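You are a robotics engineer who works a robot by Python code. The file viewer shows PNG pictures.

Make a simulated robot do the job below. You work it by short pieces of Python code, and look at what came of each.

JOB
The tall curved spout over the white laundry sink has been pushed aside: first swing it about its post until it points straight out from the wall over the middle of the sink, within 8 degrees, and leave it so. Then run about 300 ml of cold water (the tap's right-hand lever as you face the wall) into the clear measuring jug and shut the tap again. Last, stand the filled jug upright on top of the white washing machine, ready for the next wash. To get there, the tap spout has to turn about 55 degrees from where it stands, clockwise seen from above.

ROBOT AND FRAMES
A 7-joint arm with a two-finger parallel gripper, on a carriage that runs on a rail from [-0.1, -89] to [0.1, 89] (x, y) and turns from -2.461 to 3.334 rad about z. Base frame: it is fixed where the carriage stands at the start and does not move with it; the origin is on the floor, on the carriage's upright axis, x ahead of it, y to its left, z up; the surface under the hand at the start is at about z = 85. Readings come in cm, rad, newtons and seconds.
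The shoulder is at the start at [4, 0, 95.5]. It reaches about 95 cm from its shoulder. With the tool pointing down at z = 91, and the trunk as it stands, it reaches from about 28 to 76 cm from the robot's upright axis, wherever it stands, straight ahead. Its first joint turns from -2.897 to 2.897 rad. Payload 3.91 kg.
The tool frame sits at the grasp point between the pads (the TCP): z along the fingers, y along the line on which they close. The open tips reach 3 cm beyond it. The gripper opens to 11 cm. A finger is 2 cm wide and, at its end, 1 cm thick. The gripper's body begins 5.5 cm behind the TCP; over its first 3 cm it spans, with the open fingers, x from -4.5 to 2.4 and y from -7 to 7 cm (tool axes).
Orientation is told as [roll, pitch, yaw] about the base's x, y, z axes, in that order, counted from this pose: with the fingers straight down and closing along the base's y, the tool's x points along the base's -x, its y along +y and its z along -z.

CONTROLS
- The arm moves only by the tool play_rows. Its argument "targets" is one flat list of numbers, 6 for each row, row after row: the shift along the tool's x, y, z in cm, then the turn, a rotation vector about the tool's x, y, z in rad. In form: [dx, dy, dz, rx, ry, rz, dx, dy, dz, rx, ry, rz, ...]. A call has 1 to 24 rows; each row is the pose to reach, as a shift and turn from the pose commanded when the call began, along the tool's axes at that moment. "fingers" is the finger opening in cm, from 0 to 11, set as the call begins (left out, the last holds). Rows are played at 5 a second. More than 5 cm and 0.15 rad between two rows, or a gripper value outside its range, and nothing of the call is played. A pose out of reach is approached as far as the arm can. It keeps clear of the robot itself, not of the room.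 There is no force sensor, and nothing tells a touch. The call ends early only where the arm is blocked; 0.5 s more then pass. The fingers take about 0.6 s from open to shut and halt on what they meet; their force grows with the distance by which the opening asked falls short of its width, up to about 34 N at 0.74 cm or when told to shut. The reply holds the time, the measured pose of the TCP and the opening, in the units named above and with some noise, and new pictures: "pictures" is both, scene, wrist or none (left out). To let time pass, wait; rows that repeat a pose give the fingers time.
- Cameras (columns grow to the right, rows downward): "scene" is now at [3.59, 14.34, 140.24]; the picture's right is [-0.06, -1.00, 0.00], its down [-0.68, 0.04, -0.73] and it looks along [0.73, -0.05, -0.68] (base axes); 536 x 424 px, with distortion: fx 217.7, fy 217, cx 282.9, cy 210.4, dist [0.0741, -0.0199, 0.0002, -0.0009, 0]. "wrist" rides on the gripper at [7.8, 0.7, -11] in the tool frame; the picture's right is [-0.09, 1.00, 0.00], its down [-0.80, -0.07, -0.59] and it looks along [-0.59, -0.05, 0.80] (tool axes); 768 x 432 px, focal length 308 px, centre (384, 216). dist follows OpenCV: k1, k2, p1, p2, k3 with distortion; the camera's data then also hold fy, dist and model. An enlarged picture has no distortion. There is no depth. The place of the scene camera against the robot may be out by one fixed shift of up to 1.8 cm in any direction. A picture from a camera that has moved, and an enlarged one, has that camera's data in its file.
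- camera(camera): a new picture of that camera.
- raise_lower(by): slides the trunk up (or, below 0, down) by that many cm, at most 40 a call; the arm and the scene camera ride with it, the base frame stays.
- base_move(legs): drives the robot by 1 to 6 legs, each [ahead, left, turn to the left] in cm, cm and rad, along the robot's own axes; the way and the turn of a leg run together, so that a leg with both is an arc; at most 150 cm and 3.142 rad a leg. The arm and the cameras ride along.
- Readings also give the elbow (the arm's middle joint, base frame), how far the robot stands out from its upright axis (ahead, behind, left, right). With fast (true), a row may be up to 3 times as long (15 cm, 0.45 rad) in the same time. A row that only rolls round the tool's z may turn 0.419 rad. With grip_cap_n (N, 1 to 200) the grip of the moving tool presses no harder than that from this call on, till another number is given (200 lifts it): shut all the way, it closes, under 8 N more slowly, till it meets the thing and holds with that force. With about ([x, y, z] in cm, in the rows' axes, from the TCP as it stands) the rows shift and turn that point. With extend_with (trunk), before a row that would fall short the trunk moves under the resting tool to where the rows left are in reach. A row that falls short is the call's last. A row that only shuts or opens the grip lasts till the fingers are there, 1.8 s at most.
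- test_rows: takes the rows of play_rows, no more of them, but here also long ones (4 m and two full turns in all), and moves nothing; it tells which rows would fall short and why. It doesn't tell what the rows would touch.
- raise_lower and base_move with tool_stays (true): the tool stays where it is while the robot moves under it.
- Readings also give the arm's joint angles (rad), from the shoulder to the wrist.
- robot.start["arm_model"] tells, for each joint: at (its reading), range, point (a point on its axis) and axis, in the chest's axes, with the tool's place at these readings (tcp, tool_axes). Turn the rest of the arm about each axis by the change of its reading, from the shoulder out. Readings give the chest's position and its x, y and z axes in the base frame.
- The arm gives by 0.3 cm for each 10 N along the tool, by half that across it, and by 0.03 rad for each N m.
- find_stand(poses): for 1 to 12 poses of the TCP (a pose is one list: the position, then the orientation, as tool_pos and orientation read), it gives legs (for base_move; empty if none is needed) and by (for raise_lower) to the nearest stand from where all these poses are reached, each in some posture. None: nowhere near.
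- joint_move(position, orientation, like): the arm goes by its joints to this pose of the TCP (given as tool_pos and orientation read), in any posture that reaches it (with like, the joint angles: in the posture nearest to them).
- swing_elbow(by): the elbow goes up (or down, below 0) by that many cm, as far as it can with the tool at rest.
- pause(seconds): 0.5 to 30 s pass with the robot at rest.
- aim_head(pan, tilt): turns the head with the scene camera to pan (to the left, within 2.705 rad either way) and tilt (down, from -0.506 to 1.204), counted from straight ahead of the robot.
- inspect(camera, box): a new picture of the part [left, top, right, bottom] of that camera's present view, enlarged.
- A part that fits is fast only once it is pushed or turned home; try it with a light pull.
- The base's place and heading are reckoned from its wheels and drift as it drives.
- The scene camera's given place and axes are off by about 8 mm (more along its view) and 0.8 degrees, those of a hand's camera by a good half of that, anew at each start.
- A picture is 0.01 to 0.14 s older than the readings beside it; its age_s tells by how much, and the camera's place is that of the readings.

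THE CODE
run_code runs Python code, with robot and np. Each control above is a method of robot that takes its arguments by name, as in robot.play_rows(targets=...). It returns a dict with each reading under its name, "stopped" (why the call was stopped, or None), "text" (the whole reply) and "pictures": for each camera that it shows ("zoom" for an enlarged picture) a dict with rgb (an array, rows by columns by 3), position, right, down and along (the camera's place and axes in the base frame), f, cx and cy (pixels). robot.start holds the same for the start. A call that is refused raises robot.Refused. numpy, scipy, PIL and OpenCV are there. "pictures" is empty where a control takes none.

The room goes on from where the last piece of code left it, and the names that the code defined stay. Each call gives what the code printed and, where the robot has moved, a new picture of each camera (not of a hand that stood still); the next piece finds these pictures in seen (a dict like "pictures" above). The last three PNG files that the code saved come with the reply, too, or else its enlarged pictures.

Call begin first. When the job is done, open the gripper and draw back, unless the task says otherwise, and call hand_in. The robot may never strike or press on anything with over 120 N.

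Request:
begin()

```text
The code runs in /workdir/runs/start0.
t: 0.0
tool_pos: [32.42, -10.14, 128.38]
orientation: [0.001, 0.0, -0.001]
opening: 10.99
joint angles: [0.319, -0.168, -0.017, 1.408, -0.003, 1.901, -0.337]
elbow: [1.39, 0.72, 133.67]
trunk travel left (down, up): [-40.0, 19.0]
robot x, y, heading: [0.11, -0.12, 0.001]
stands out: [37.5, 20.9, 110.0, 110.0]
chest position: [0.0, -0.01, 95.46]
chest axes: [[1.0, 0.0, 0.0], [0.0, 1.0, 0.0], [0.0, 0.0, 1.0]]
head pan, tilt: [-0.065, 0.752]
at 0 s; pictures: scene, wrist
```

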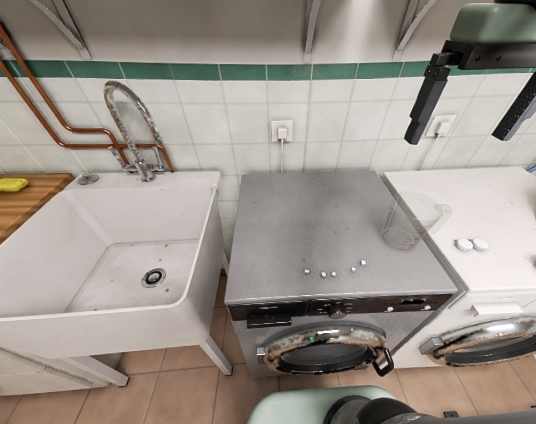

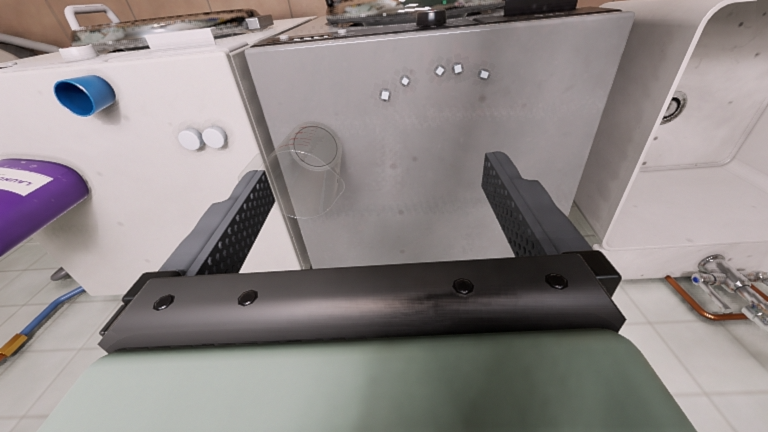

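```python
import json
print(robot.start.keys())
print(robot.start['arm_model'])
print(robot.start['text'])
for k,v in robot.start['pictures'].items():
    print(k,{a:b for a,b in v.items() if a!='rgb'})
r=robot.inspect(camera='scene',box=[60,60,220,200])
r=robot.inspect(camera='scene',box=[360,160,500,280])
```

```text
dict_keys(['stopped', 'text', 't', 'tool_pos', 'orientation', 'opening', 'joint angles', 'elbow', 'trunk travel left (down, up)', 'robot x, y, heading', 'stands out', 'chest position', 'chest axes', 'head pan, tilt', 'pictures', 'arm_model'])
{'at': [0.31887, -0.16685, -0.01728, 1.40831, -0.00314, 1.90031, -0.33702], 'range': [[-2.86234, 2.86234], [-1.46608, 2.05949], [-2.56563, 2.56563], [0.03491, 2.56563], [-2.86234, 2.86234], [-2.00713, 2.00713], [-3.00197, 3.00197]], 'point': [[4.0, 0.0, -16.0], [4.0, 0.0, 0.0], [2.2, 0.59, 11.24], [1.52, 0.75, 38.1], [10.65, -2.46, 45.4], [32.51, -10.12, 53.32], [32.51, -10.12, 46.32]], 'axis': [[0.0, 0.0, -1.0], [0.3136, 0.9496, 0.0], [-0.1578, 0.0521, 0.9861], [0.3297, 0.9441, 0.0029], [0.893, -0.3129, 0.3235], [0.3307, 0.9437, -0.0001], [-0.0001, 0.0, -1.0]], 'slides': [False, False, False, False, False, False, False], 'tcp': [32.51, -10.12, 32.82], 'tool_axes': [[-1.0, 0.0001, 0.0001], [0.0001, 1.0, 0.0], [-0.0001, 0.0, -1.0]]}
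t: 0.0
tool_pos: [32.42, -10.14, 128.38]
orientation: [0.001, 0.0, -0.001]
opening: 10.99
joint angles: [0.319, -0.168, -0.017, 1.408, -0.003, 1.901, -0.337]
elbow: [1.39, 0.72, 133.67]
trunk travel left (down, up): [-40.0, 19.0]
robot x, y, heading: [0.11, -0.12, 0.001]
stands out: [37.5, 20.9, 110.0, 110.0]
chest position: [0.0, -0.01, 95.46]
chest axes: [[1.0, 0.0, 0.0], [0.0, 1.0, 0.0], [0.0, 0.0, 1.0]]
head pan, tilt: [-0.065, 0.752]
scene {'position': array([  3.59,  14.34, 140.24]), 'right': array([-0.0638, -0.998 ,  0.    ]), 'down': array([-0.6814,  0.0435, -0.7306]), 'along': array([ 0.7291, -0.0466, -0.6828]), 'f': 217.7, 'cx': 282.9, 'cy': 210.4, 'fy': 217.0, 'dist': array([ 0.0741, -0.0199,  0.0002, -0.0009,  0.    ]), 'model': 'radial', 'age_s': 0.023}
wrist {'position': array([ 24.63,  -9.49, 139.44]), 'right': array([0.0867, 0.9962, 0.0017]), 'down': array([ 0.8005, -0.0707,  0.5952]), 'along': array([ 0.5931, -0.0503, -0.8036]), 'f': 308.2, 'cx': 384.0, 'cy': 216.0, 'age_s': 0.037}
at 0 s; pictures: 002_zoom.png, 003_zoom.png
```

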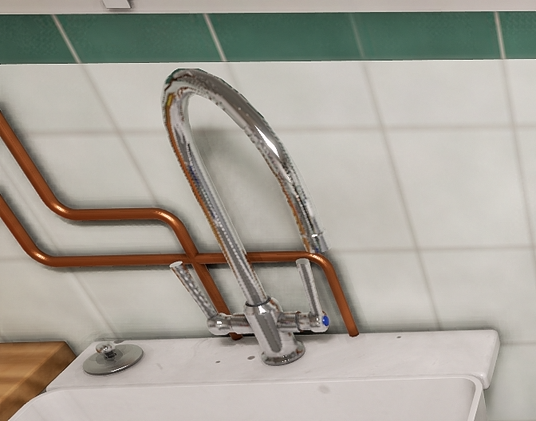

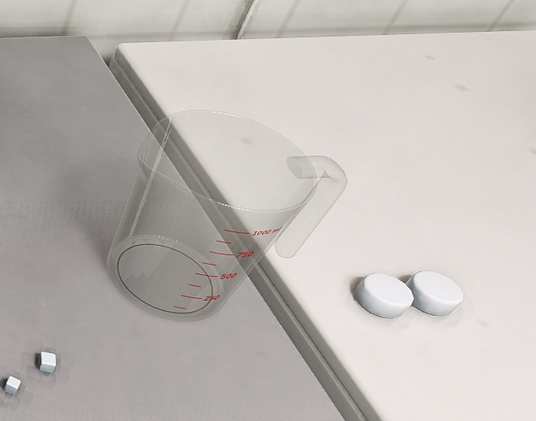

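```python
import cv2
from PIL import Image
from scipy.spatial.transform import Rotation as Rot
np.set_printoptions(precision=3,suppress=True)
R0=np.diag([-1.,1,-1])
def o2R(o): return Rot.from_euler('xyz',o).as_matrix()@R0
def R2o(R): return Rot.from_matrix(R@R0).as_euler('xyz')
def ray(p,u,v):
    fy=p.get('fy',p['f'])
    if 'dist' in p and p['dist'] is not None:
        K=np.array([[p['f'],0,p['cx']],[0,fy,p['cy']],[0,0,1.]])
        x,y=cv2.undistortPoints(np.array([[[u,v]]],float),K,np.array(p['dist'],float))[0,0]
    else:
        x,y=(u-p['cx'])/p['f'],(v-p['cy'])/fy
    d=np.array(p['along'])+x*np.array(p['right'])+y*np.array(p['down'])
    return np.array(p['position'],float),d/np.linalg.norm(d)
def onz(p,u,v,z):
    o,d=ray(p,u,v); return o+d*(z-o[2])/d[2]
def onax(p,u,v,ax,val):
    o,d=ray(p,u,v); return o+d*(val-o[ax])/d[ax]
def proj(p,P):
    P=np.array(P,float)-np.array(p['position'])
    x,y,z=P@p['right'],P@p['down'],P@p['along']
    x/=z;y/=z
    if 'dist' in p and p['dist'] is not None:
        k1,k2,p1,p2,k3=p['dist']; r2=x*x+y*y
        s=1+k1*r2+k2*r2**2+k3*r2**3
        x,y=x*s+2*p1*x*y+p2*(r2+2*x*x),y*s+p1*(r2+2*y*y)+2*p2*x*y
    return np.array([p['cx']+p['f']*x,p['cy']+p.get('fy',p['f'])*y])
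def tri(obs):
    A=np.zeros((3,3));b=np.zeros(3);rs=[]
    for p,u,v in obs:
        o,d=ray(p,u,v);M=np.eye(3)-np.outer(d,d);A+=M;b+=M@o;rs.append((o,d))
    X=np.linalg.solve(A,b)
    return X,[round(float(np.linalg.norm(np.cross(X-o,d))),2) for o,d in rs]
PIC={}
def save(name,p,scale=1):
    PIC[name]=p
    im=Image.fromarray(np.asarray(p['rgb']).astype(np.uint8))
    if scale!=1: im=im.resize((int(im.width*scale),int(im.height*scale)),Image.LANCZOS)
    im.save(name+'.png')
def zoom(name,cam,box):
    r=robot.inspect(camera=cam,box=[int(b) for b in box]); p=r['pictures']['zoom']; save(name,p); return p
def st(r):
    print('t',r.get('t'),'pos',r.get('tool_pos'),'ori',r.get('orientation'),'open',r.get('opening'),'stop',r.get('stopped'))
    print('  q',r.get('joint angles'),'elbow',r.get('elbow'),'base',r.get('robot x, y, heading'),'trunk',r.get('trunk travel left (down, up)'))
PIC['s0']=robot.start['pictures']['scene'];PIC['w0']=robot.start['pictures']['wrist']
r=robot.aim_head(pan=-0.75,tilt=0.7); save('sR',r['pictures']['scene'],2)
r=robot.aim_head(pan=0.7,tilt=0.6); save('sL',r['pictures']['scene'],2)
r=robot.aim_head(pan=0.0,tilt=0.1); save('sU',r['pictures']['scene'],2)
print(r['text'])
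```

```text
t: 4.9
tool_pos: [32.42, -10.14, 128.38]
orientation: [0.001, 0.0, -0.001]
opening: 10.99
joint angles: [0.319, -0.168, -0.017, 1.408, -0.003, 1.901, -0.337]
elbow: [1.39, 0.72, 133.67]
trunk travel left (down, up): [-40.0, 19.0]
robot x, y, heading: [0.11, -0.12, 0.001]
stands out: [37.5, 20.9, 110.0, 110.0]
chest position: [0.0, -0.01, 95.46]
chest axes: [[1.0, 0.0, 0.0], [0.0, 1.0, 0.0], [0.0, 0.0, 1.0]]
head pan, tilt: [0.002, 0.098]
at 5 s; pictures: scene, wrist, sR.png, sL.png, sU.png
```

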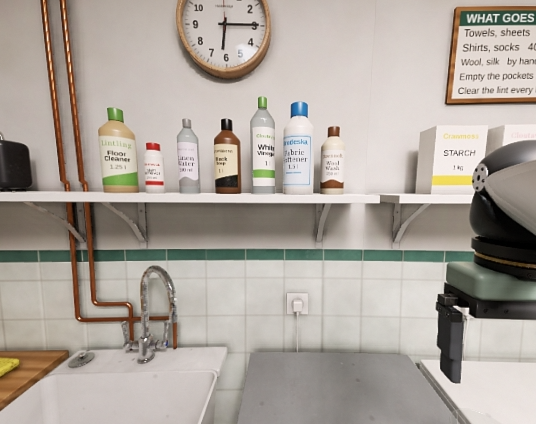

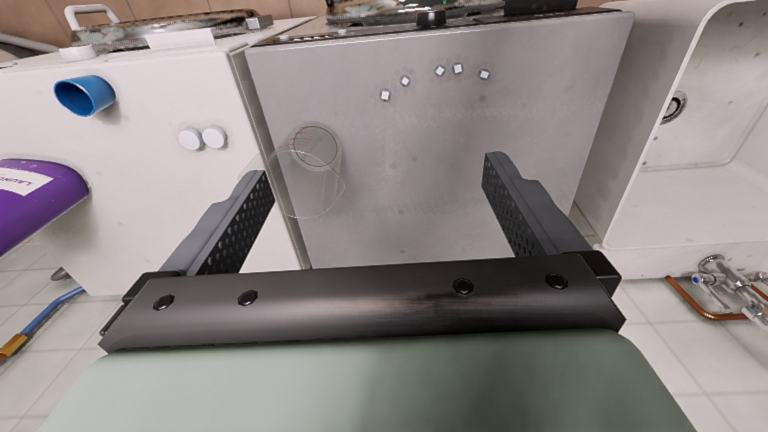

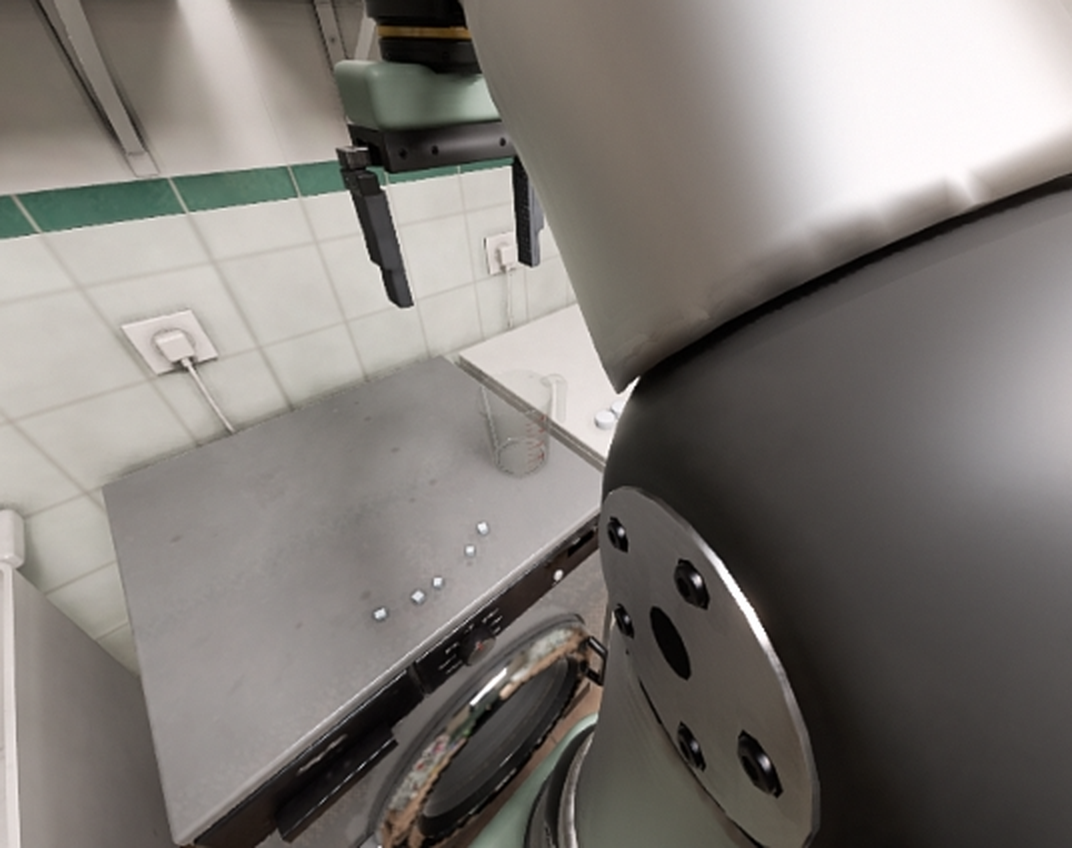

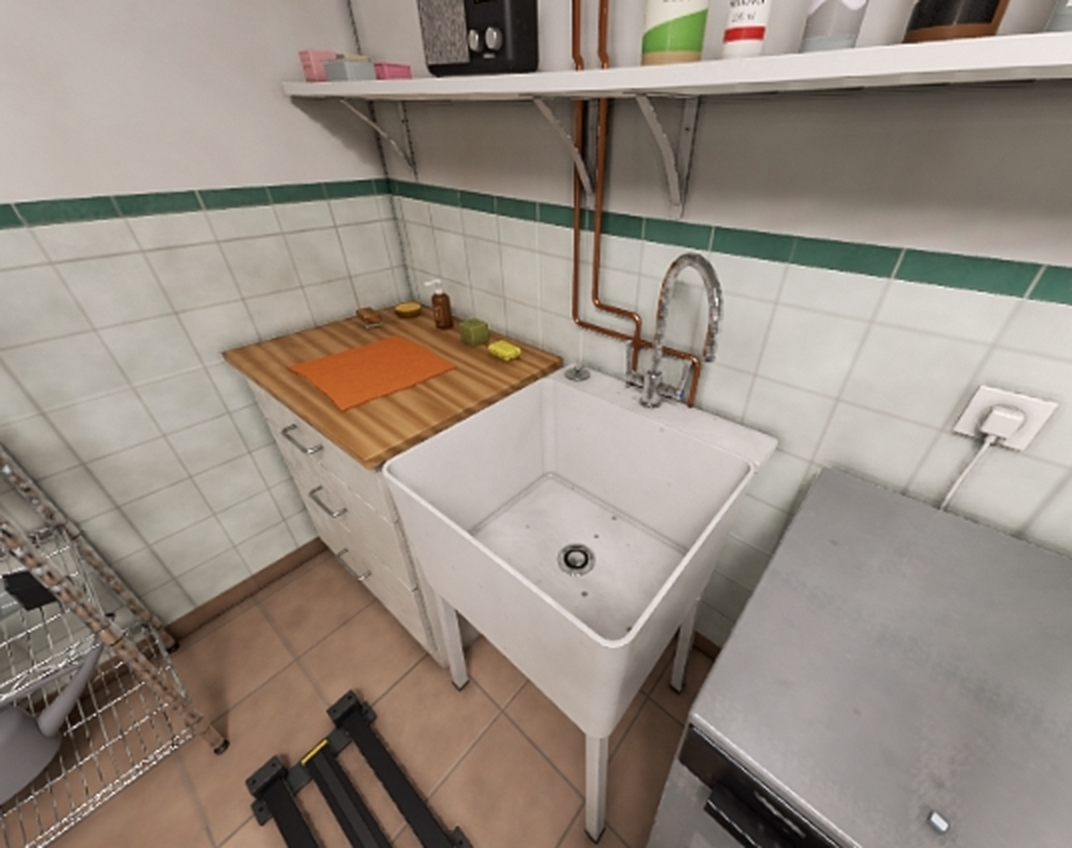

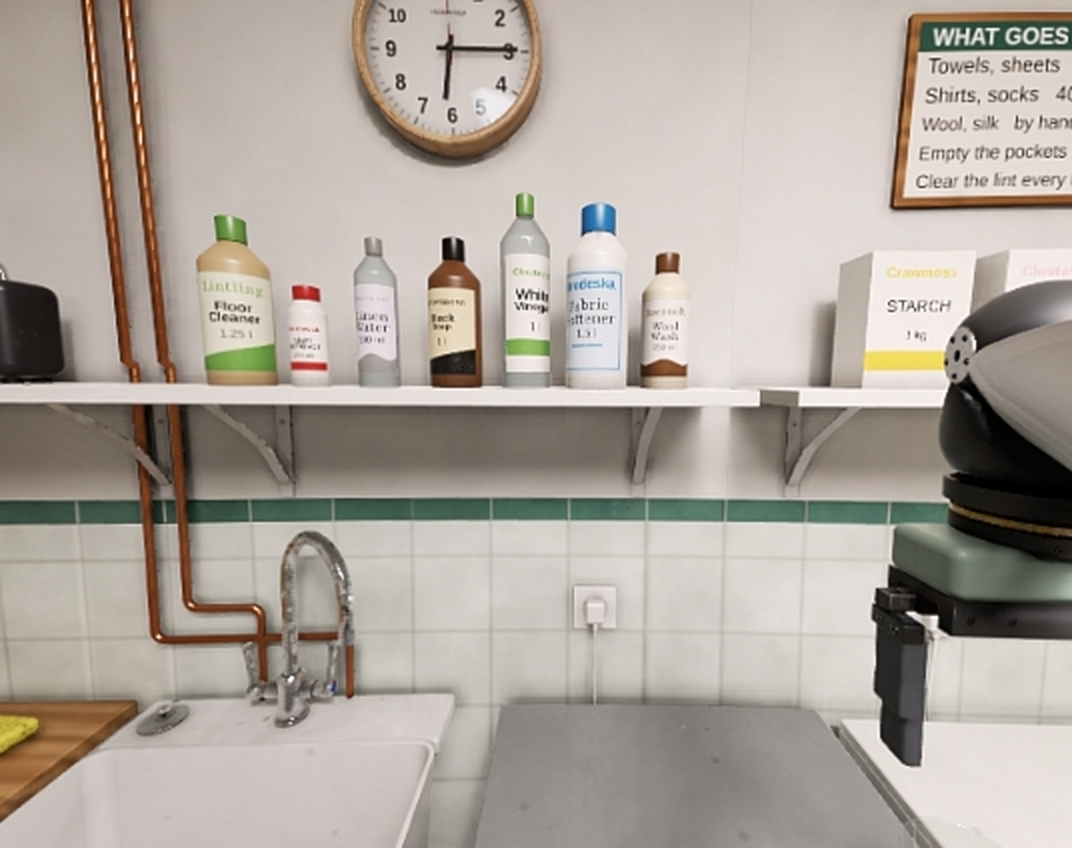

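```python
r=robot.aim_head(pan=0.5,tilt=0.4); p=r['pictures']['scene']; PIC['sA']=p
c=proj(p,[85,61,102]);print(c)
zA=zoom('zA','scene',[c[0]-70,c[1]-60,c[0]+70,c[1]+50])
print({a:b for a,b in zA.items() if a!='rgb'}, zA['rgb'].shape)
s0=PIC['s0']
for n,(u,v) in dict(grey_bl=(242,175),grey_br=(375,171),grey_fl=(225,300),grey_fr=(458,290),jug=(400,237),white_bl=(384,171),sink_br=(220,172),sink_fr=(183,303),tap=(147,178)).items():
    print(n,onz(s0,u,v,85))
print(tri([(s0,147,178),(PIC['w0'],710,266)]))
print(tri([(s0,400,236),(PIC['w0'],316,147)]))
print(tri([(s0,307,270),(PIC['w0'],484,74)]))
print(tri([(s0,363,263),(PIC['w0'],385,95)]))
print(tri([(s0,153,277),(PIC['w0'],674,106)]))
```

```text
[290.358 218.636]
{'position': array([  3.7 ,  20.68, 144.22]), 'right': array([ 0.478, -0.878,  0.   ]), 'down': array([-0.34 , -0.185, -0.922]), 'along': array([ 0.81 ,  0.44 , -0.387]), 'f': 834.4, 'cx': 241.1, 'cy': 200.6, 'age_s': 0.046} (421, 536, 3)
grey_bl [86.98  27.352 85.   ]
grey_br [ 86.119 -32.814  85.   ]
grey_fl [30.048 27.419 85.   ]
grey_fr [ 29.448 -32.817  85.   ]
jug [ 47.566 -26.402  85.   ]
white_bl [ 85.797 -36.765  85.   ]
sink_br [89.941 37.406 85.   ]
sink_fr [30.14 37.72 85.  ]
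tap [86.661 67.365 85.   ]
(array([88.923, 68.815, 83.635]), [0.12, 0.12])
(array([ 45.551, -23.601,  88.647]), [0.57, 0.57])
(array([36.996,  5.554, 85.696]), [0.28, 0.28])
(array([ 38.7  , -10.826,  85.523]), [0.54, 0.54])
(array([56.579, 65.6  , 55.736]), [0.18, 0.18])
at 6 s; pictures: scene, wrist, zA.png
```

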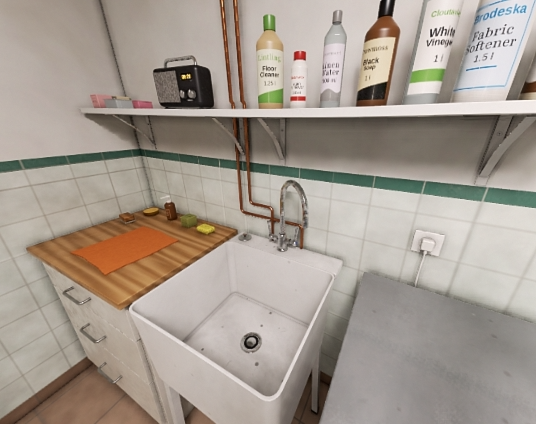

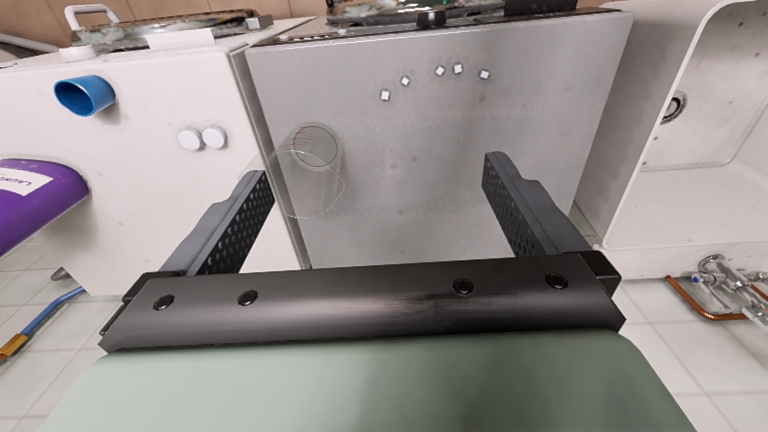

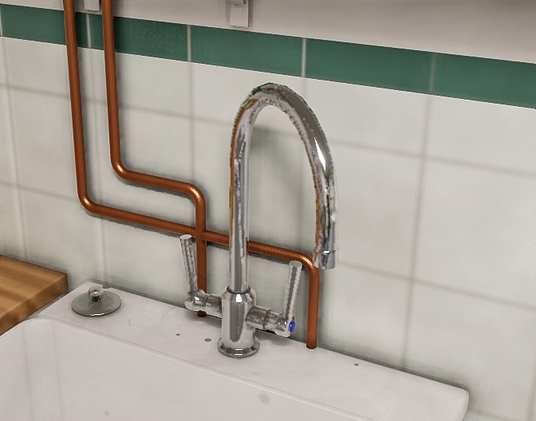

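```python
r=robot.aim_head(pan=-0.5,tilt=0.8); p=r['pictures']['scene']; PIC['sJ']=p
c=proj(p,[46,-27,92]);print(c)
zJ=zoom('zJ','scene',[c[0]-45,c[1]-36,c[0]+45,c[1]+36]); save('zJ',zJ,2)
wJ=zoom('wJ','wrist',[200,100,420,235]); save('wJ',wJ,1.5)
```

```text
[317.473 189.612]
at 8 s; pictures: scene, wrist, zJ.png, wJ.png
```

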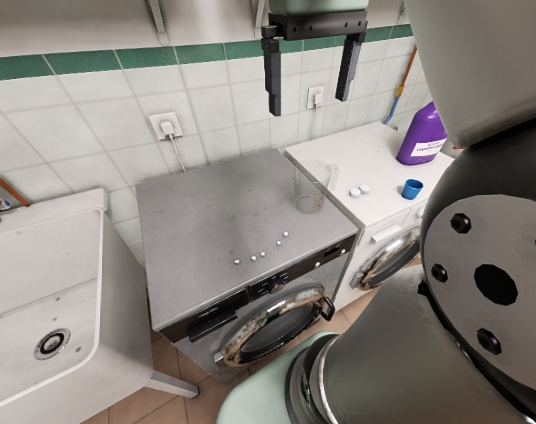

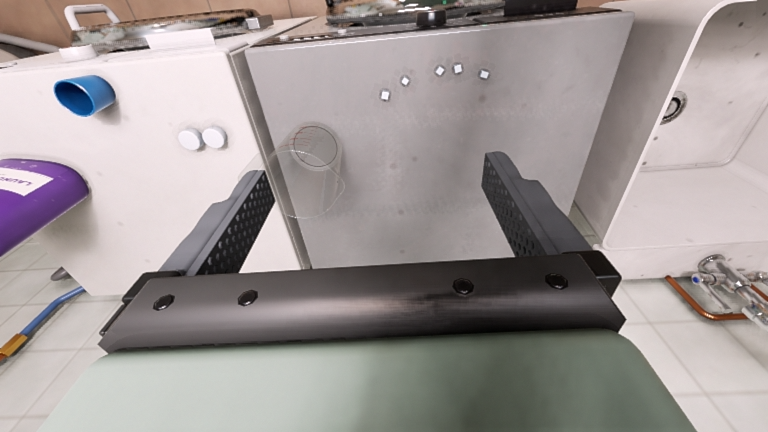

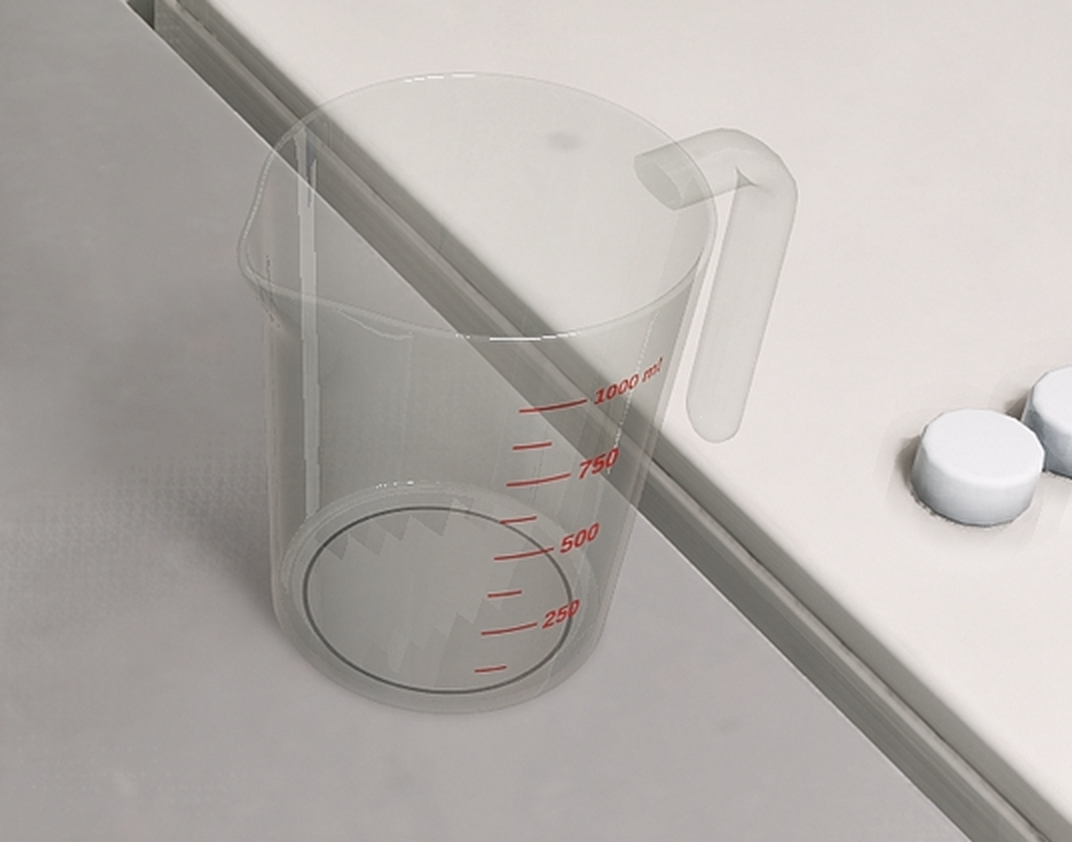

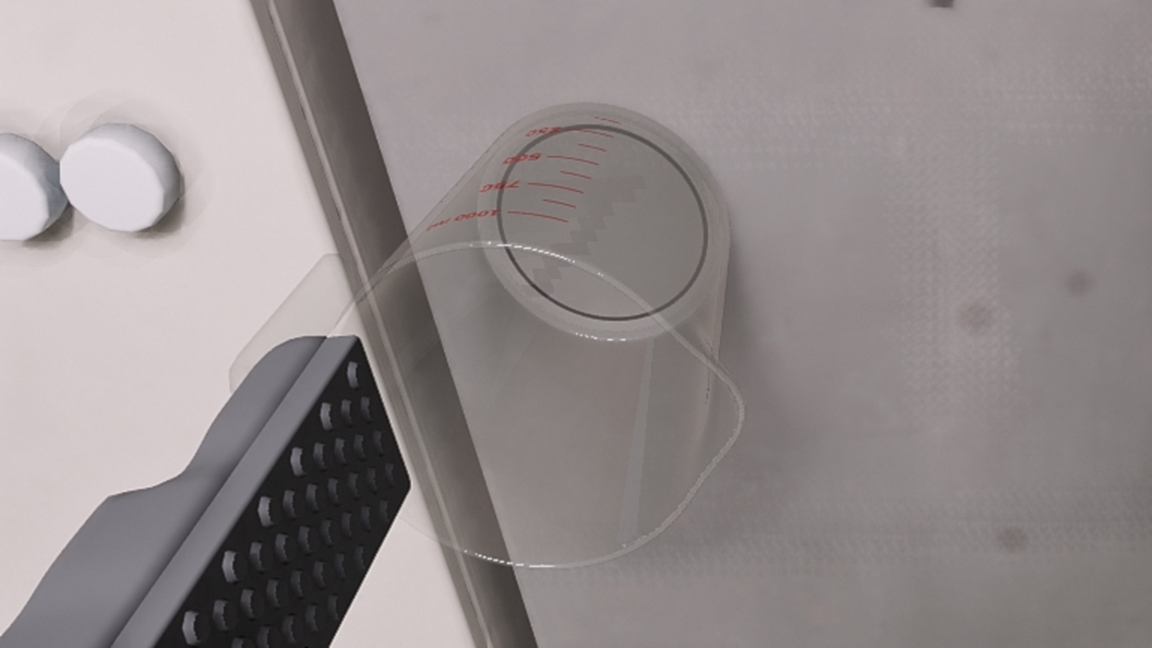

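```python
print('base c',tri([(zJ,438/2,598/2),(wJ,603/1.5,222/1.5)]))
print('spout',tri([(zJ,240/2,255/2),(wJ,743/1.5,413/1.5)]))
for n,a,b in [('1000L',(520,411),(567,221)),('1000R',(586,401),(507,212)),('750L',(507,485),(583,192)),('500L',(495,558),(599,163)),('250L',(482,633),(614,136)),('250R',(537,625),(566,130))]:
    print(n,tri([(zJ,a[0]/2,a[1]/2),(wJ,b[0]/1.5,b[1]/1.5)]))
def fitcircle(P):
    P=np.array(P)[:,:2];A=np.c_[2*P,np.ones(len(P))];s=np.linalg.lstsq(A,(P**2).sum(1),rcond=None)[0]
    r=np.sqrt(s[2]+s[0]**2+s[1]**2);return s[:2],r,np.linalg.norm(P-s[:2],axis=1)-r
for z in (85,):
    print(fitcircle([onz(zJ,u/2,v/2,z) for u,v in [(274,610),(340,690),(450,713),(550,692),(600,640)]]))
    print(fitcircle([onz(wJ,u/1.5,v/1.5,z) for u,v in [(590,101),(520,122),(680,138),(728,210)]]))
for z in (98,99,100,101):
    print(z,fitcircle([onz(zJ,u/2,v/2,z) for u,v in [(450,73),(560,88),(680,150),(716,220),(680,288),(520,338),(400,328),(320,107)]]))
    print(z,fitcircle([onz(wJ,u/1.5,v/1.5,z) for u,v in [(490,243),(600,275),(400,264),(540,567),(630,546),(470,553)]]))
```

```text
base c (array([ 46.965, -24.306,  85.63 ]), [0.25, 0.25])
spout (array([ 47.171, -17.162, 100.829]), [0.07, 0.07])
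1000L (array([ 41.732, -22.109,  97.764]), [0.3, 0.3])
1000R (array([ 41.32 , -23.865,  97.688]), [0.31, 0.31])
750L (array([ 41.947, -22.191,  95.042]), [0.3, 0.3])
500L (array([ 42.08 , -22.218,  92.284]), [0.31, 0.31])
250L (array([ 42.335, -22.32 ,  89.136]), [0.32, 0.32])
250R (array([ 42.063, -24.024,  88.877]), [0.33, 0.33])
(array([ 47.481, -24.981]), np.float64(5.165080284872494), array([-0.033,  0.089, -0.087,  0.014,  0.016]))
(array([ 47.617, -24.318]), np.float64(4.97294891427453), array([ 0.049, -0.021, -0.048,  0.02 ]))
98 (array([ 49.36 , -26.457]), np.float64(6.317882862027156), array([ 0.067, -0.095, -0.018,  0.08 ,  0.018, -0.119,  0.07 , -0.007]))
98 (array([ 48.389, -25.025]), np.float64(6.0646860669074005), array([ 0.036,  0.002, -0.036,  0.045, -0.039, -0.007]))
99 (array([ 48.228, -25.579]), np.float64(6.166592563606873), array([ 0.066, -0.093, -0.018,  0.079,  0.018, -0.116,  0.068, -0.006]))
99 (array([ 47.816, -24.65 ]), np.float64(5.918337464906801), array([ 0.035,  0.002, -0.035,  0.044, -0.038, -0.007]))
100 (array([ 47.096, -24.702]), np.float64(6.015302265187041), array([ 0.064, -0.091, -0.017,  0.077,  0.017, -0.113,  0.066, -0.006]))
100 (array([ 47.242, -24.275]), np.float64(5.771988862906102), array([ 0.034,  0.002, -0.034,  0.043, -0.037, -0.007]))
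101 (array([ 45.964, -23.824]), np.float64(5.864011966766602), array([ 0.062, -0.088, -0.017,  0.075,  0.017, -0.11 ,  0.065, -0.006]))
101 (array([ 46.669, -23.9  ]), np.float64(5.625640260905364), array([ 0.033,  0.002, -0.034,  0.041, -0.036, -0.007]))
at 8 s; pictures: none, as the robot has not moved
```

```python
r=robot.base_move(legs=[[0,60,0]]); st(r)
r=robot.aim_head(pan=-0.1,tilt=0.45); p=r['pictures']['scene']; PIC['sB']=p
c=proj(p,[83,63,101]);print(c)
zB=zoom('zB','scene',[c[0]-70,c[1]-55,c[0]+70,c[1]+55]); save('zB',zB,2)
```

```text
t 11.5 pos [32.68, 52.91, 128.4] ori [-0.001, 0.0, 0.011] open 10.99 stop None
  q [0.319, -0.168, -0.017, 1.408, -0.003, 1.901, -0.337] elbow [1.25, 63.47, 133.74] base [-0.06, 62.34, 0.01] trunk [-40.0, 19.0]
[298.875 219.863]
at 13 s; pictures: scene, wrist, zB.png
```

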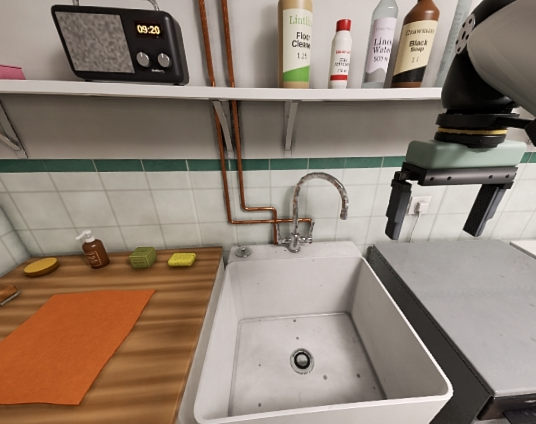

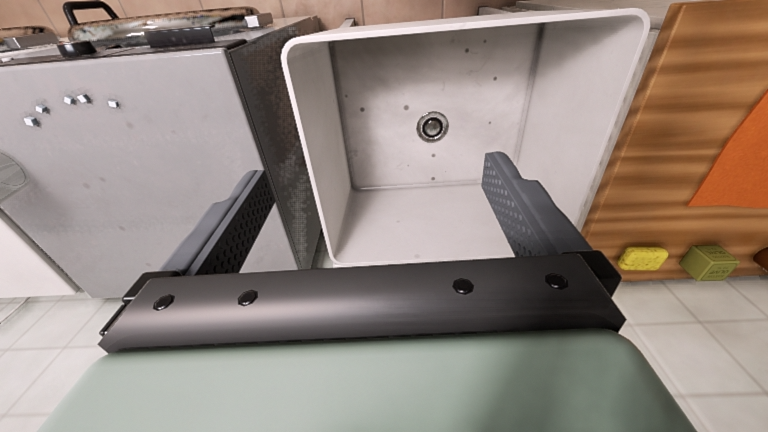

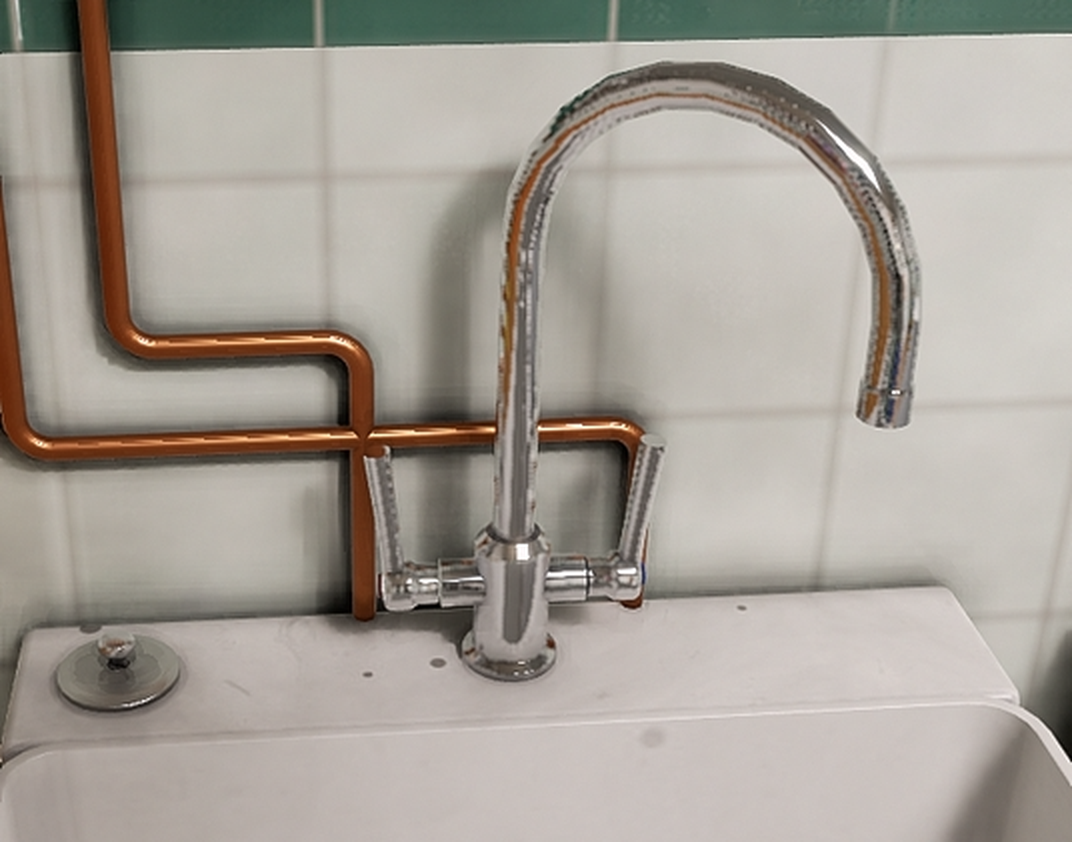

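```python
for n,a,b in [('nozzle',(324,264),(882,422)),('postbase',(238,346),(509,657)),('collar',(238,290),(514,535)),('Rtip',(295,263),(652,441)),('Ltip',(186,237),(377,452)),('plug',(95,292),(117,645)),('spot1',(207,340),(437,663)),('spot2',(179,334),(368,674)),('spot3',(356,365),(742,608)),('spot4',(264,398),(652,738)),('blue',(292,326),(644,576)),('pipeX',(201,235),(362,438))]:
    print(n,tri([(zA,a[0],a[1]),(zB,b[0]/2,b[1]/2)]))
sB=PIC['sB'];sA=PIC['sA']
print('drain',tri([(sA,251,342),(sB,301,360)]))
print('shelf bottle',tri([(sA,270,108),(sB,294,88)]))
print('bracket low',tri([(sA,283,163),(sB,288,153)]))
wB=seen['wrist'];PIC['wB']=wB
print('drain',tri([(wB,432,126),(sB,301,360)]))
```

```text
nozzle (array([ 72.425,  48.709, 106.377]), [0.03, 0.03])
postbase (array([83.469, 64.506, 85.836]), [0.0, 0.0])
collar (array([83.374, 64.425, 94.087]), [0.05, 0.05])
Rtip (array([83.614, 56.916, 99.549]), [0.05, 0.05])
Ltip (array([83.614, 71.975, 99.563]), [0.09, 0.09])
plug (array([83.056, 86.707, 88.175]), [0.17, 0.17])
spot1 (array([82.923, 68.733, 85.915]), [0.14, 0.14])
spot2 (array([82.435, 72.725, 85.836]), [0.08, 0.08])
spot3 (array([87.025, 49.81 , 85.747]), [0.13, 0.13])
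spot4 (array([76.994, 57.425, 84.55 ]), [0.08, 0.08])
blue (array([83.272, 56.938, 91.089]), [0.01, 0.01])
pipeX (array([88.174, 72.549, 97.898]), [0.15, 0.15])
drain (array([56.348, 64.935, 53.865]), [0.25, 0.25])
shelf bottle (array([ 78.634,  66.709, 147.562]), [0.06, 0.06])
bracket low (array([ 89.185,  67.077, 126.578]), [0.4, 0.4])
drain (array([58.05 , 64.74 , 51.727]), [0.19, 0.19])
at 13 s; pictures: none, as the robot has not moved
```

```python
AM=robot.start['arm_model']
def fk(q,chest=None,axes=None):
    T=np.eye(4);pts=[]
    for i in range(7):
        p=np.array(AM['point'][i]);a=np.array(AM['axis'][i]);a=a/np.linalg.norm(a)
        pts.append((T@np.r_[p,1])[:3])
        Rr=Rot.from_rotvec(a*(q[i]-AM['at'][i])).as_matrix()
        Ti=np.eye(4);Ti[:3,:3]=Rr;Ti[:3,3]=p-Rr@p;T=T@Ti
    tcp=(T@np.r_[AM['tcp'],1])[:3];R=T[:3,:3]@np.array(AM['tool_axes']).T
    pts=np.array(pts+[tcp])
    if chest is not None:
        A=np.array(axes).T;pts=pts@A.T+np.array(chest);R=A@R
    return pts,R
S={}
def upd(r):
    S['r']=r;S['p']=np.array(r['tool_pos'],float);S['R']=o2R(r['orientation']);return r
def sync():
    r=upd(robot.pause(seconds=0.5));S['cp']=S['p'].copy();S['cR']=S['R'].copy();return r
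def toolR(yaw,pitch,roll=0):
    # yaw: heading of fingers (deg), pitch: degrees below horizontal, roll about fingers
    return Rot.from_euler('z',yaw,degrees=True).as_matrix()@Rot.from_euler('y',-(90-pitch),degrees=True).as_matrix()@R0@Rot.from_euler('z',roll,degrees=True).as_matrix()
def rows_for(poses,p0,Rc):
    out=[]
    for p,R in poses:
        out+=list(Rc.T@(np.array(p)-p0))+list(Rot.from_matrix(Rc.T@R).as_rotvec())
    return [float(x) for x in out]
def interp(p0,Ra,p1,Rb,step=2.5,astep=0.1,ease=True):
    rv=Rot.from_matrix(Ra.T@Rb).as_rotvec();d=np.array(p1,float)-p0
    n=max(1,int(np.ceil(max(np.linalg.norm(d)/step,np.linalg.norm(rv)/astep))))
    if ease and n>=3:
        w=np.r_[0.33,0.67,np.ones(n-1),0.67,0.33];ts=np.cumsum(w)/w.sum()
    else: ts=np.arange(1,n+1)/n
    return [(p0+d*t,Ra@Rot.from_rotvec(rv*t).as_matrix()) for t in ts]
def play(poses,**kw):
    r=None
    for i in range(0,len(poses),24):
        ch=poses[i:i+24]
        r=upd(robot.play_rows(targets=rows_for(ch,S['cp'],S['cR']),**kw))
        if r['stopped']:
            print('STOPPED',r['text']);S['cp']=S['p'].copy();S['cR']=S['R'].copy();raise RuntimeError('stopped')
        S['cp']=np.array(ch[-1][0],float);S['cR']=ch[-1][1]
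        e=np.linalg.norm(S['cp']-S['p'])
        if e>1.0: print('large error',e,r['text']);S['cp']=S['p'].copy();S['cR']=S['R'].copy();raise RuntimeError('err')
    return r
def go(p=None,R=None,step=2.5,astep=0.1,**kw):
    p=S['cp'] if p is None else np.array(p,float);R=S['cR'] if R is None else R
    return play(interp(S['cp'],S['cR'],p,R,step,astep),**kw)
def test(poses):
    r=robot.test_rows(targets=rows_for(poses,S['cp'],S['cR']));print(r['text']);return r
def grip(w,n=2,**kw):
    return play([(S['cp'],S['cR'])]*n,fingers=w,**kw)
def arm():
    r=S['r'];pts,R=fk(r['joint angles'],r['chest position'],r['chest axes']);print('elbow',pts[3],'wrist',pts[5],'tcp',pts[7])
r=robot.base_move(legs=[[0,-14,-0.01]]); st(r)
sync();st(S['r']);arm()
print(toolR(0,0))
test([(np.array([52,50,112.]),toolR(20,20))])
```

```text
t 14.2 pos [32.55, 38.02, 128.3] ori [-0.001, 0.0, -0.005] open 10.99 stop None
  q [0.319, -0.168, -0.017, 1.408, -0.003, 1.901, -0.337] elbow [1.5, 49.11, 133.55] base [-0.03, 48.27, -0.009] trunk [-40.0, 19.0]
t 14.7 pos [32.55, 37.98, 128.29] ori [-0.001, 0.0, -0.005] open 10.99 stop None
  q [0.319, -0.168, -0.017, 1.408, -0.003, 1.901, -0.337] elbow [1.46, 48.87, 133.4] base [-0.03, 48.22, -0.009] trunk [-40.0, 19.0]
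elbow [  1.613  48.948 133.697] wrist [ 32.531  37.942 148.965] tcp [ 32.547  37.938 128.465]
[[-0.  0.  1.]
 [ 0.  1.  0.]
 [-1.  0. -0.]]
every row is in reach
at 15 s; pictures: scene, wrist
```

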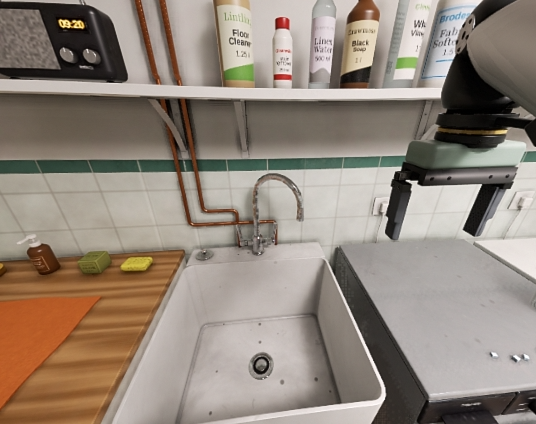

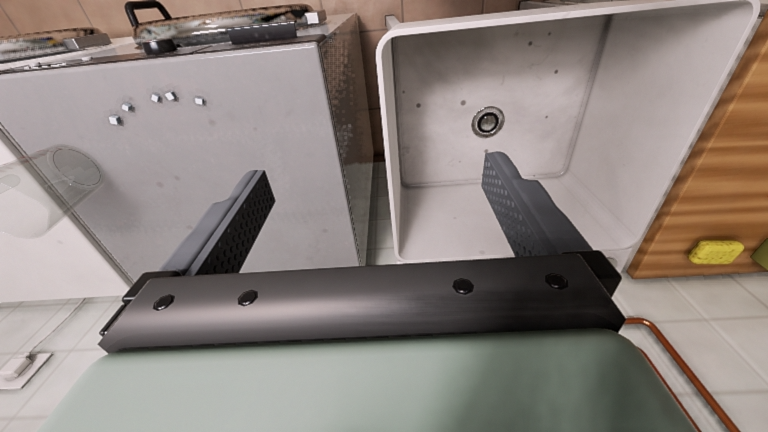

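```python
p=robot.camera(camera='scene')['pictures']['scene'];PIC['sC']=p
c=proj(p,[80,60,101]);zC=zoom('zC','scene',[c[0]-60,c[1]-47,c[0]+60,c[1]+47]);save('zC',zC,2)
test([(np.array([58,64,108.]),toolR(0,35))])
r=go([58,64,108],toolR(0,35),step=3.5);st(r);arm()
w=robot.camera(camera='wrist')['pictures']['wrist'];PIC['w1']=w
c=proj(w,[80,60,97]);print(c)
w1=zoom('w1z','wrist',[c[0]-200,c[1]-112,c[0]+120,c[1]+112]);save('w1z',w1,1.5)
```

```text
every row is in reach
t 18.2 pos [58.19, 63.92, 108.0] ori [0.007, -0.958, -0.011] open 10.99 stop None
  q [0.154, 0.096, 0.595, 1.969, -1.183, 0.415, 1.372] elbow [11.01, 49.04, 132.87] base [-0.49, 48.13, -0.005] trunk [-40.0, 19.0]
elbow [ 11.057  49.203 133.118] wrist [ 41.341  64.019 119.945] tcp [ 58.11   64.043 108.153]
[352.742 114.983]
at 18 s; pictures: scene, wrist, zC.png, w1z.png
```

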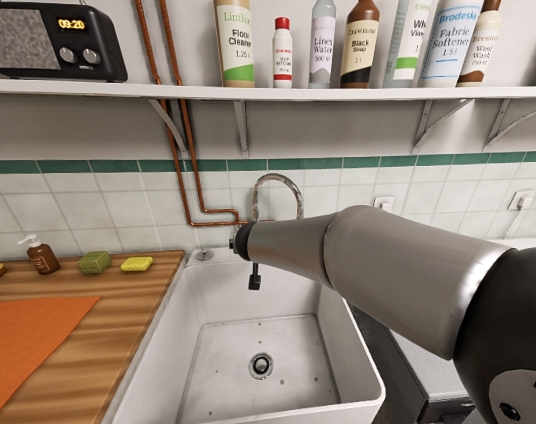

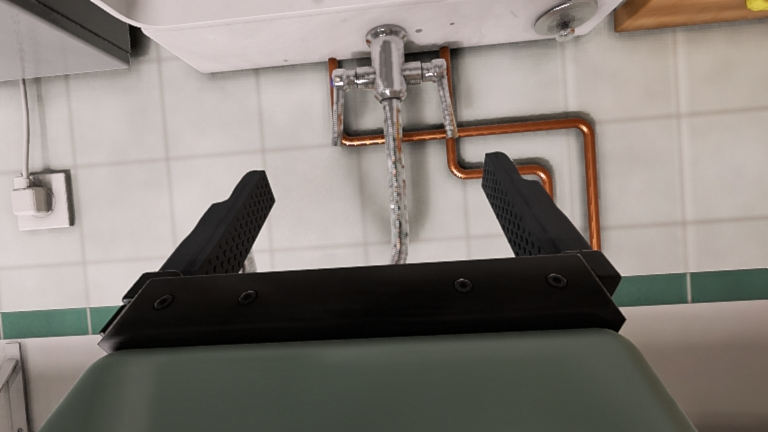

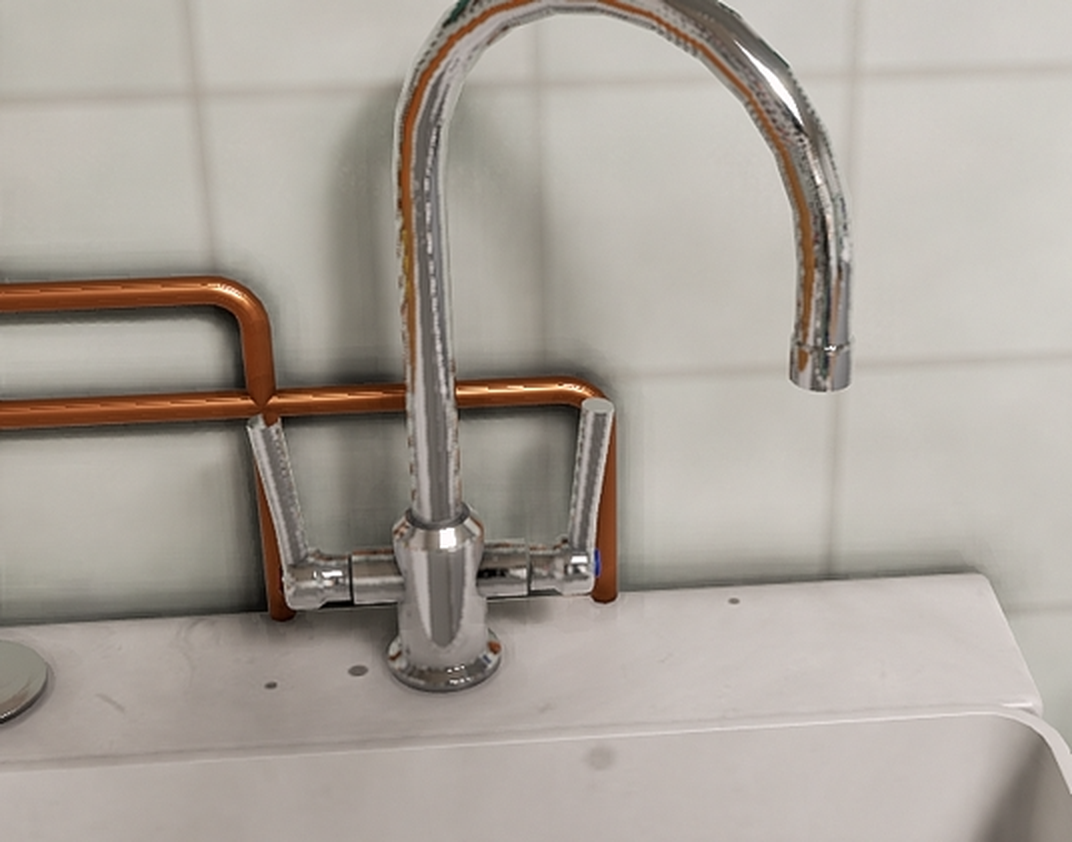

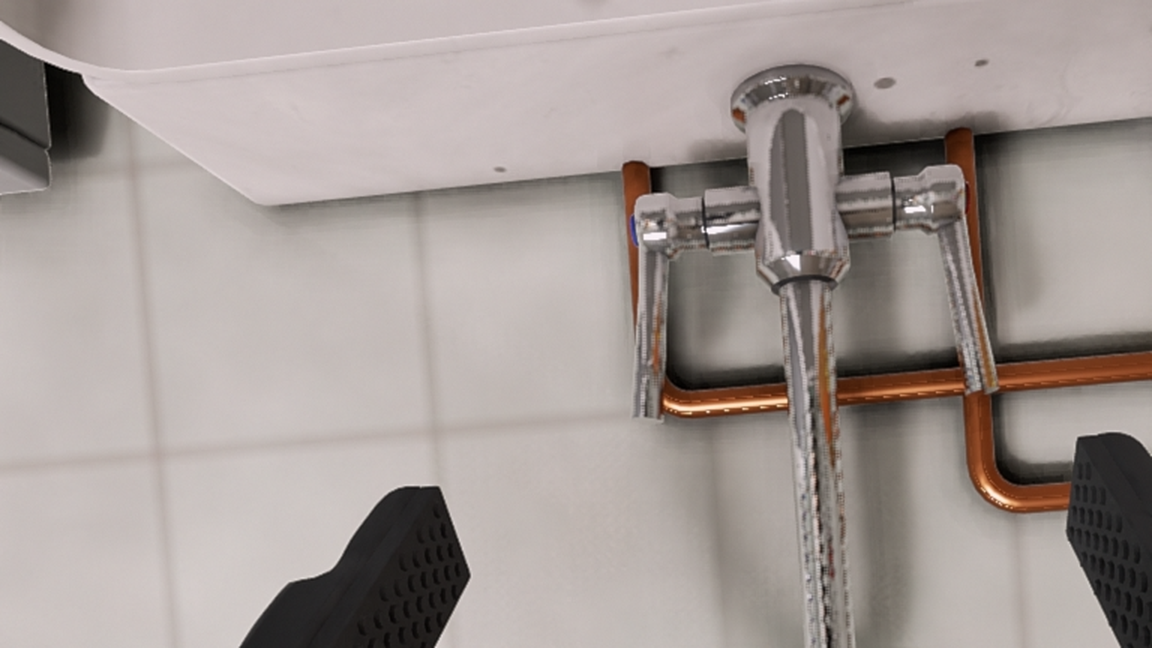

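```python
r=go([62,35,108],toolR(50,25),step=3.5);st(r);arm()
w=robot.camera(camera='wrist')['pictures']['wrist'];PIC['w2']=w
c=proj(w,[80,60,97]);print(c)
w2=zoom('w2z','wrist',[c[0]-200,max(0,c[1]-112),c[0]+200,max(0,c[1]-112)+225]);save('w2z',w2,1.5)
```

```text
t 22.3 pos [61.95, 35.22, 107.95] ori [-0.004, -1.133, 0.878] open 10.99 stop None
  q [1.358, 1.187, 1.723, 1.578, -0.405, 0.82, -0.874] elbow [14.74, 14.7, 110.46] base [-0.49, 48.13, -0.005] trunk [-40.0, 19.0]
elbow [ 14.958  14.697 110.36 ] wrist [ 50.052  20.857 116.738] tcp [ 61.991  35.096 108.08 ]
[401.251  85.608]
at 22 s; pictures: scene, wrist, w2z.png
```

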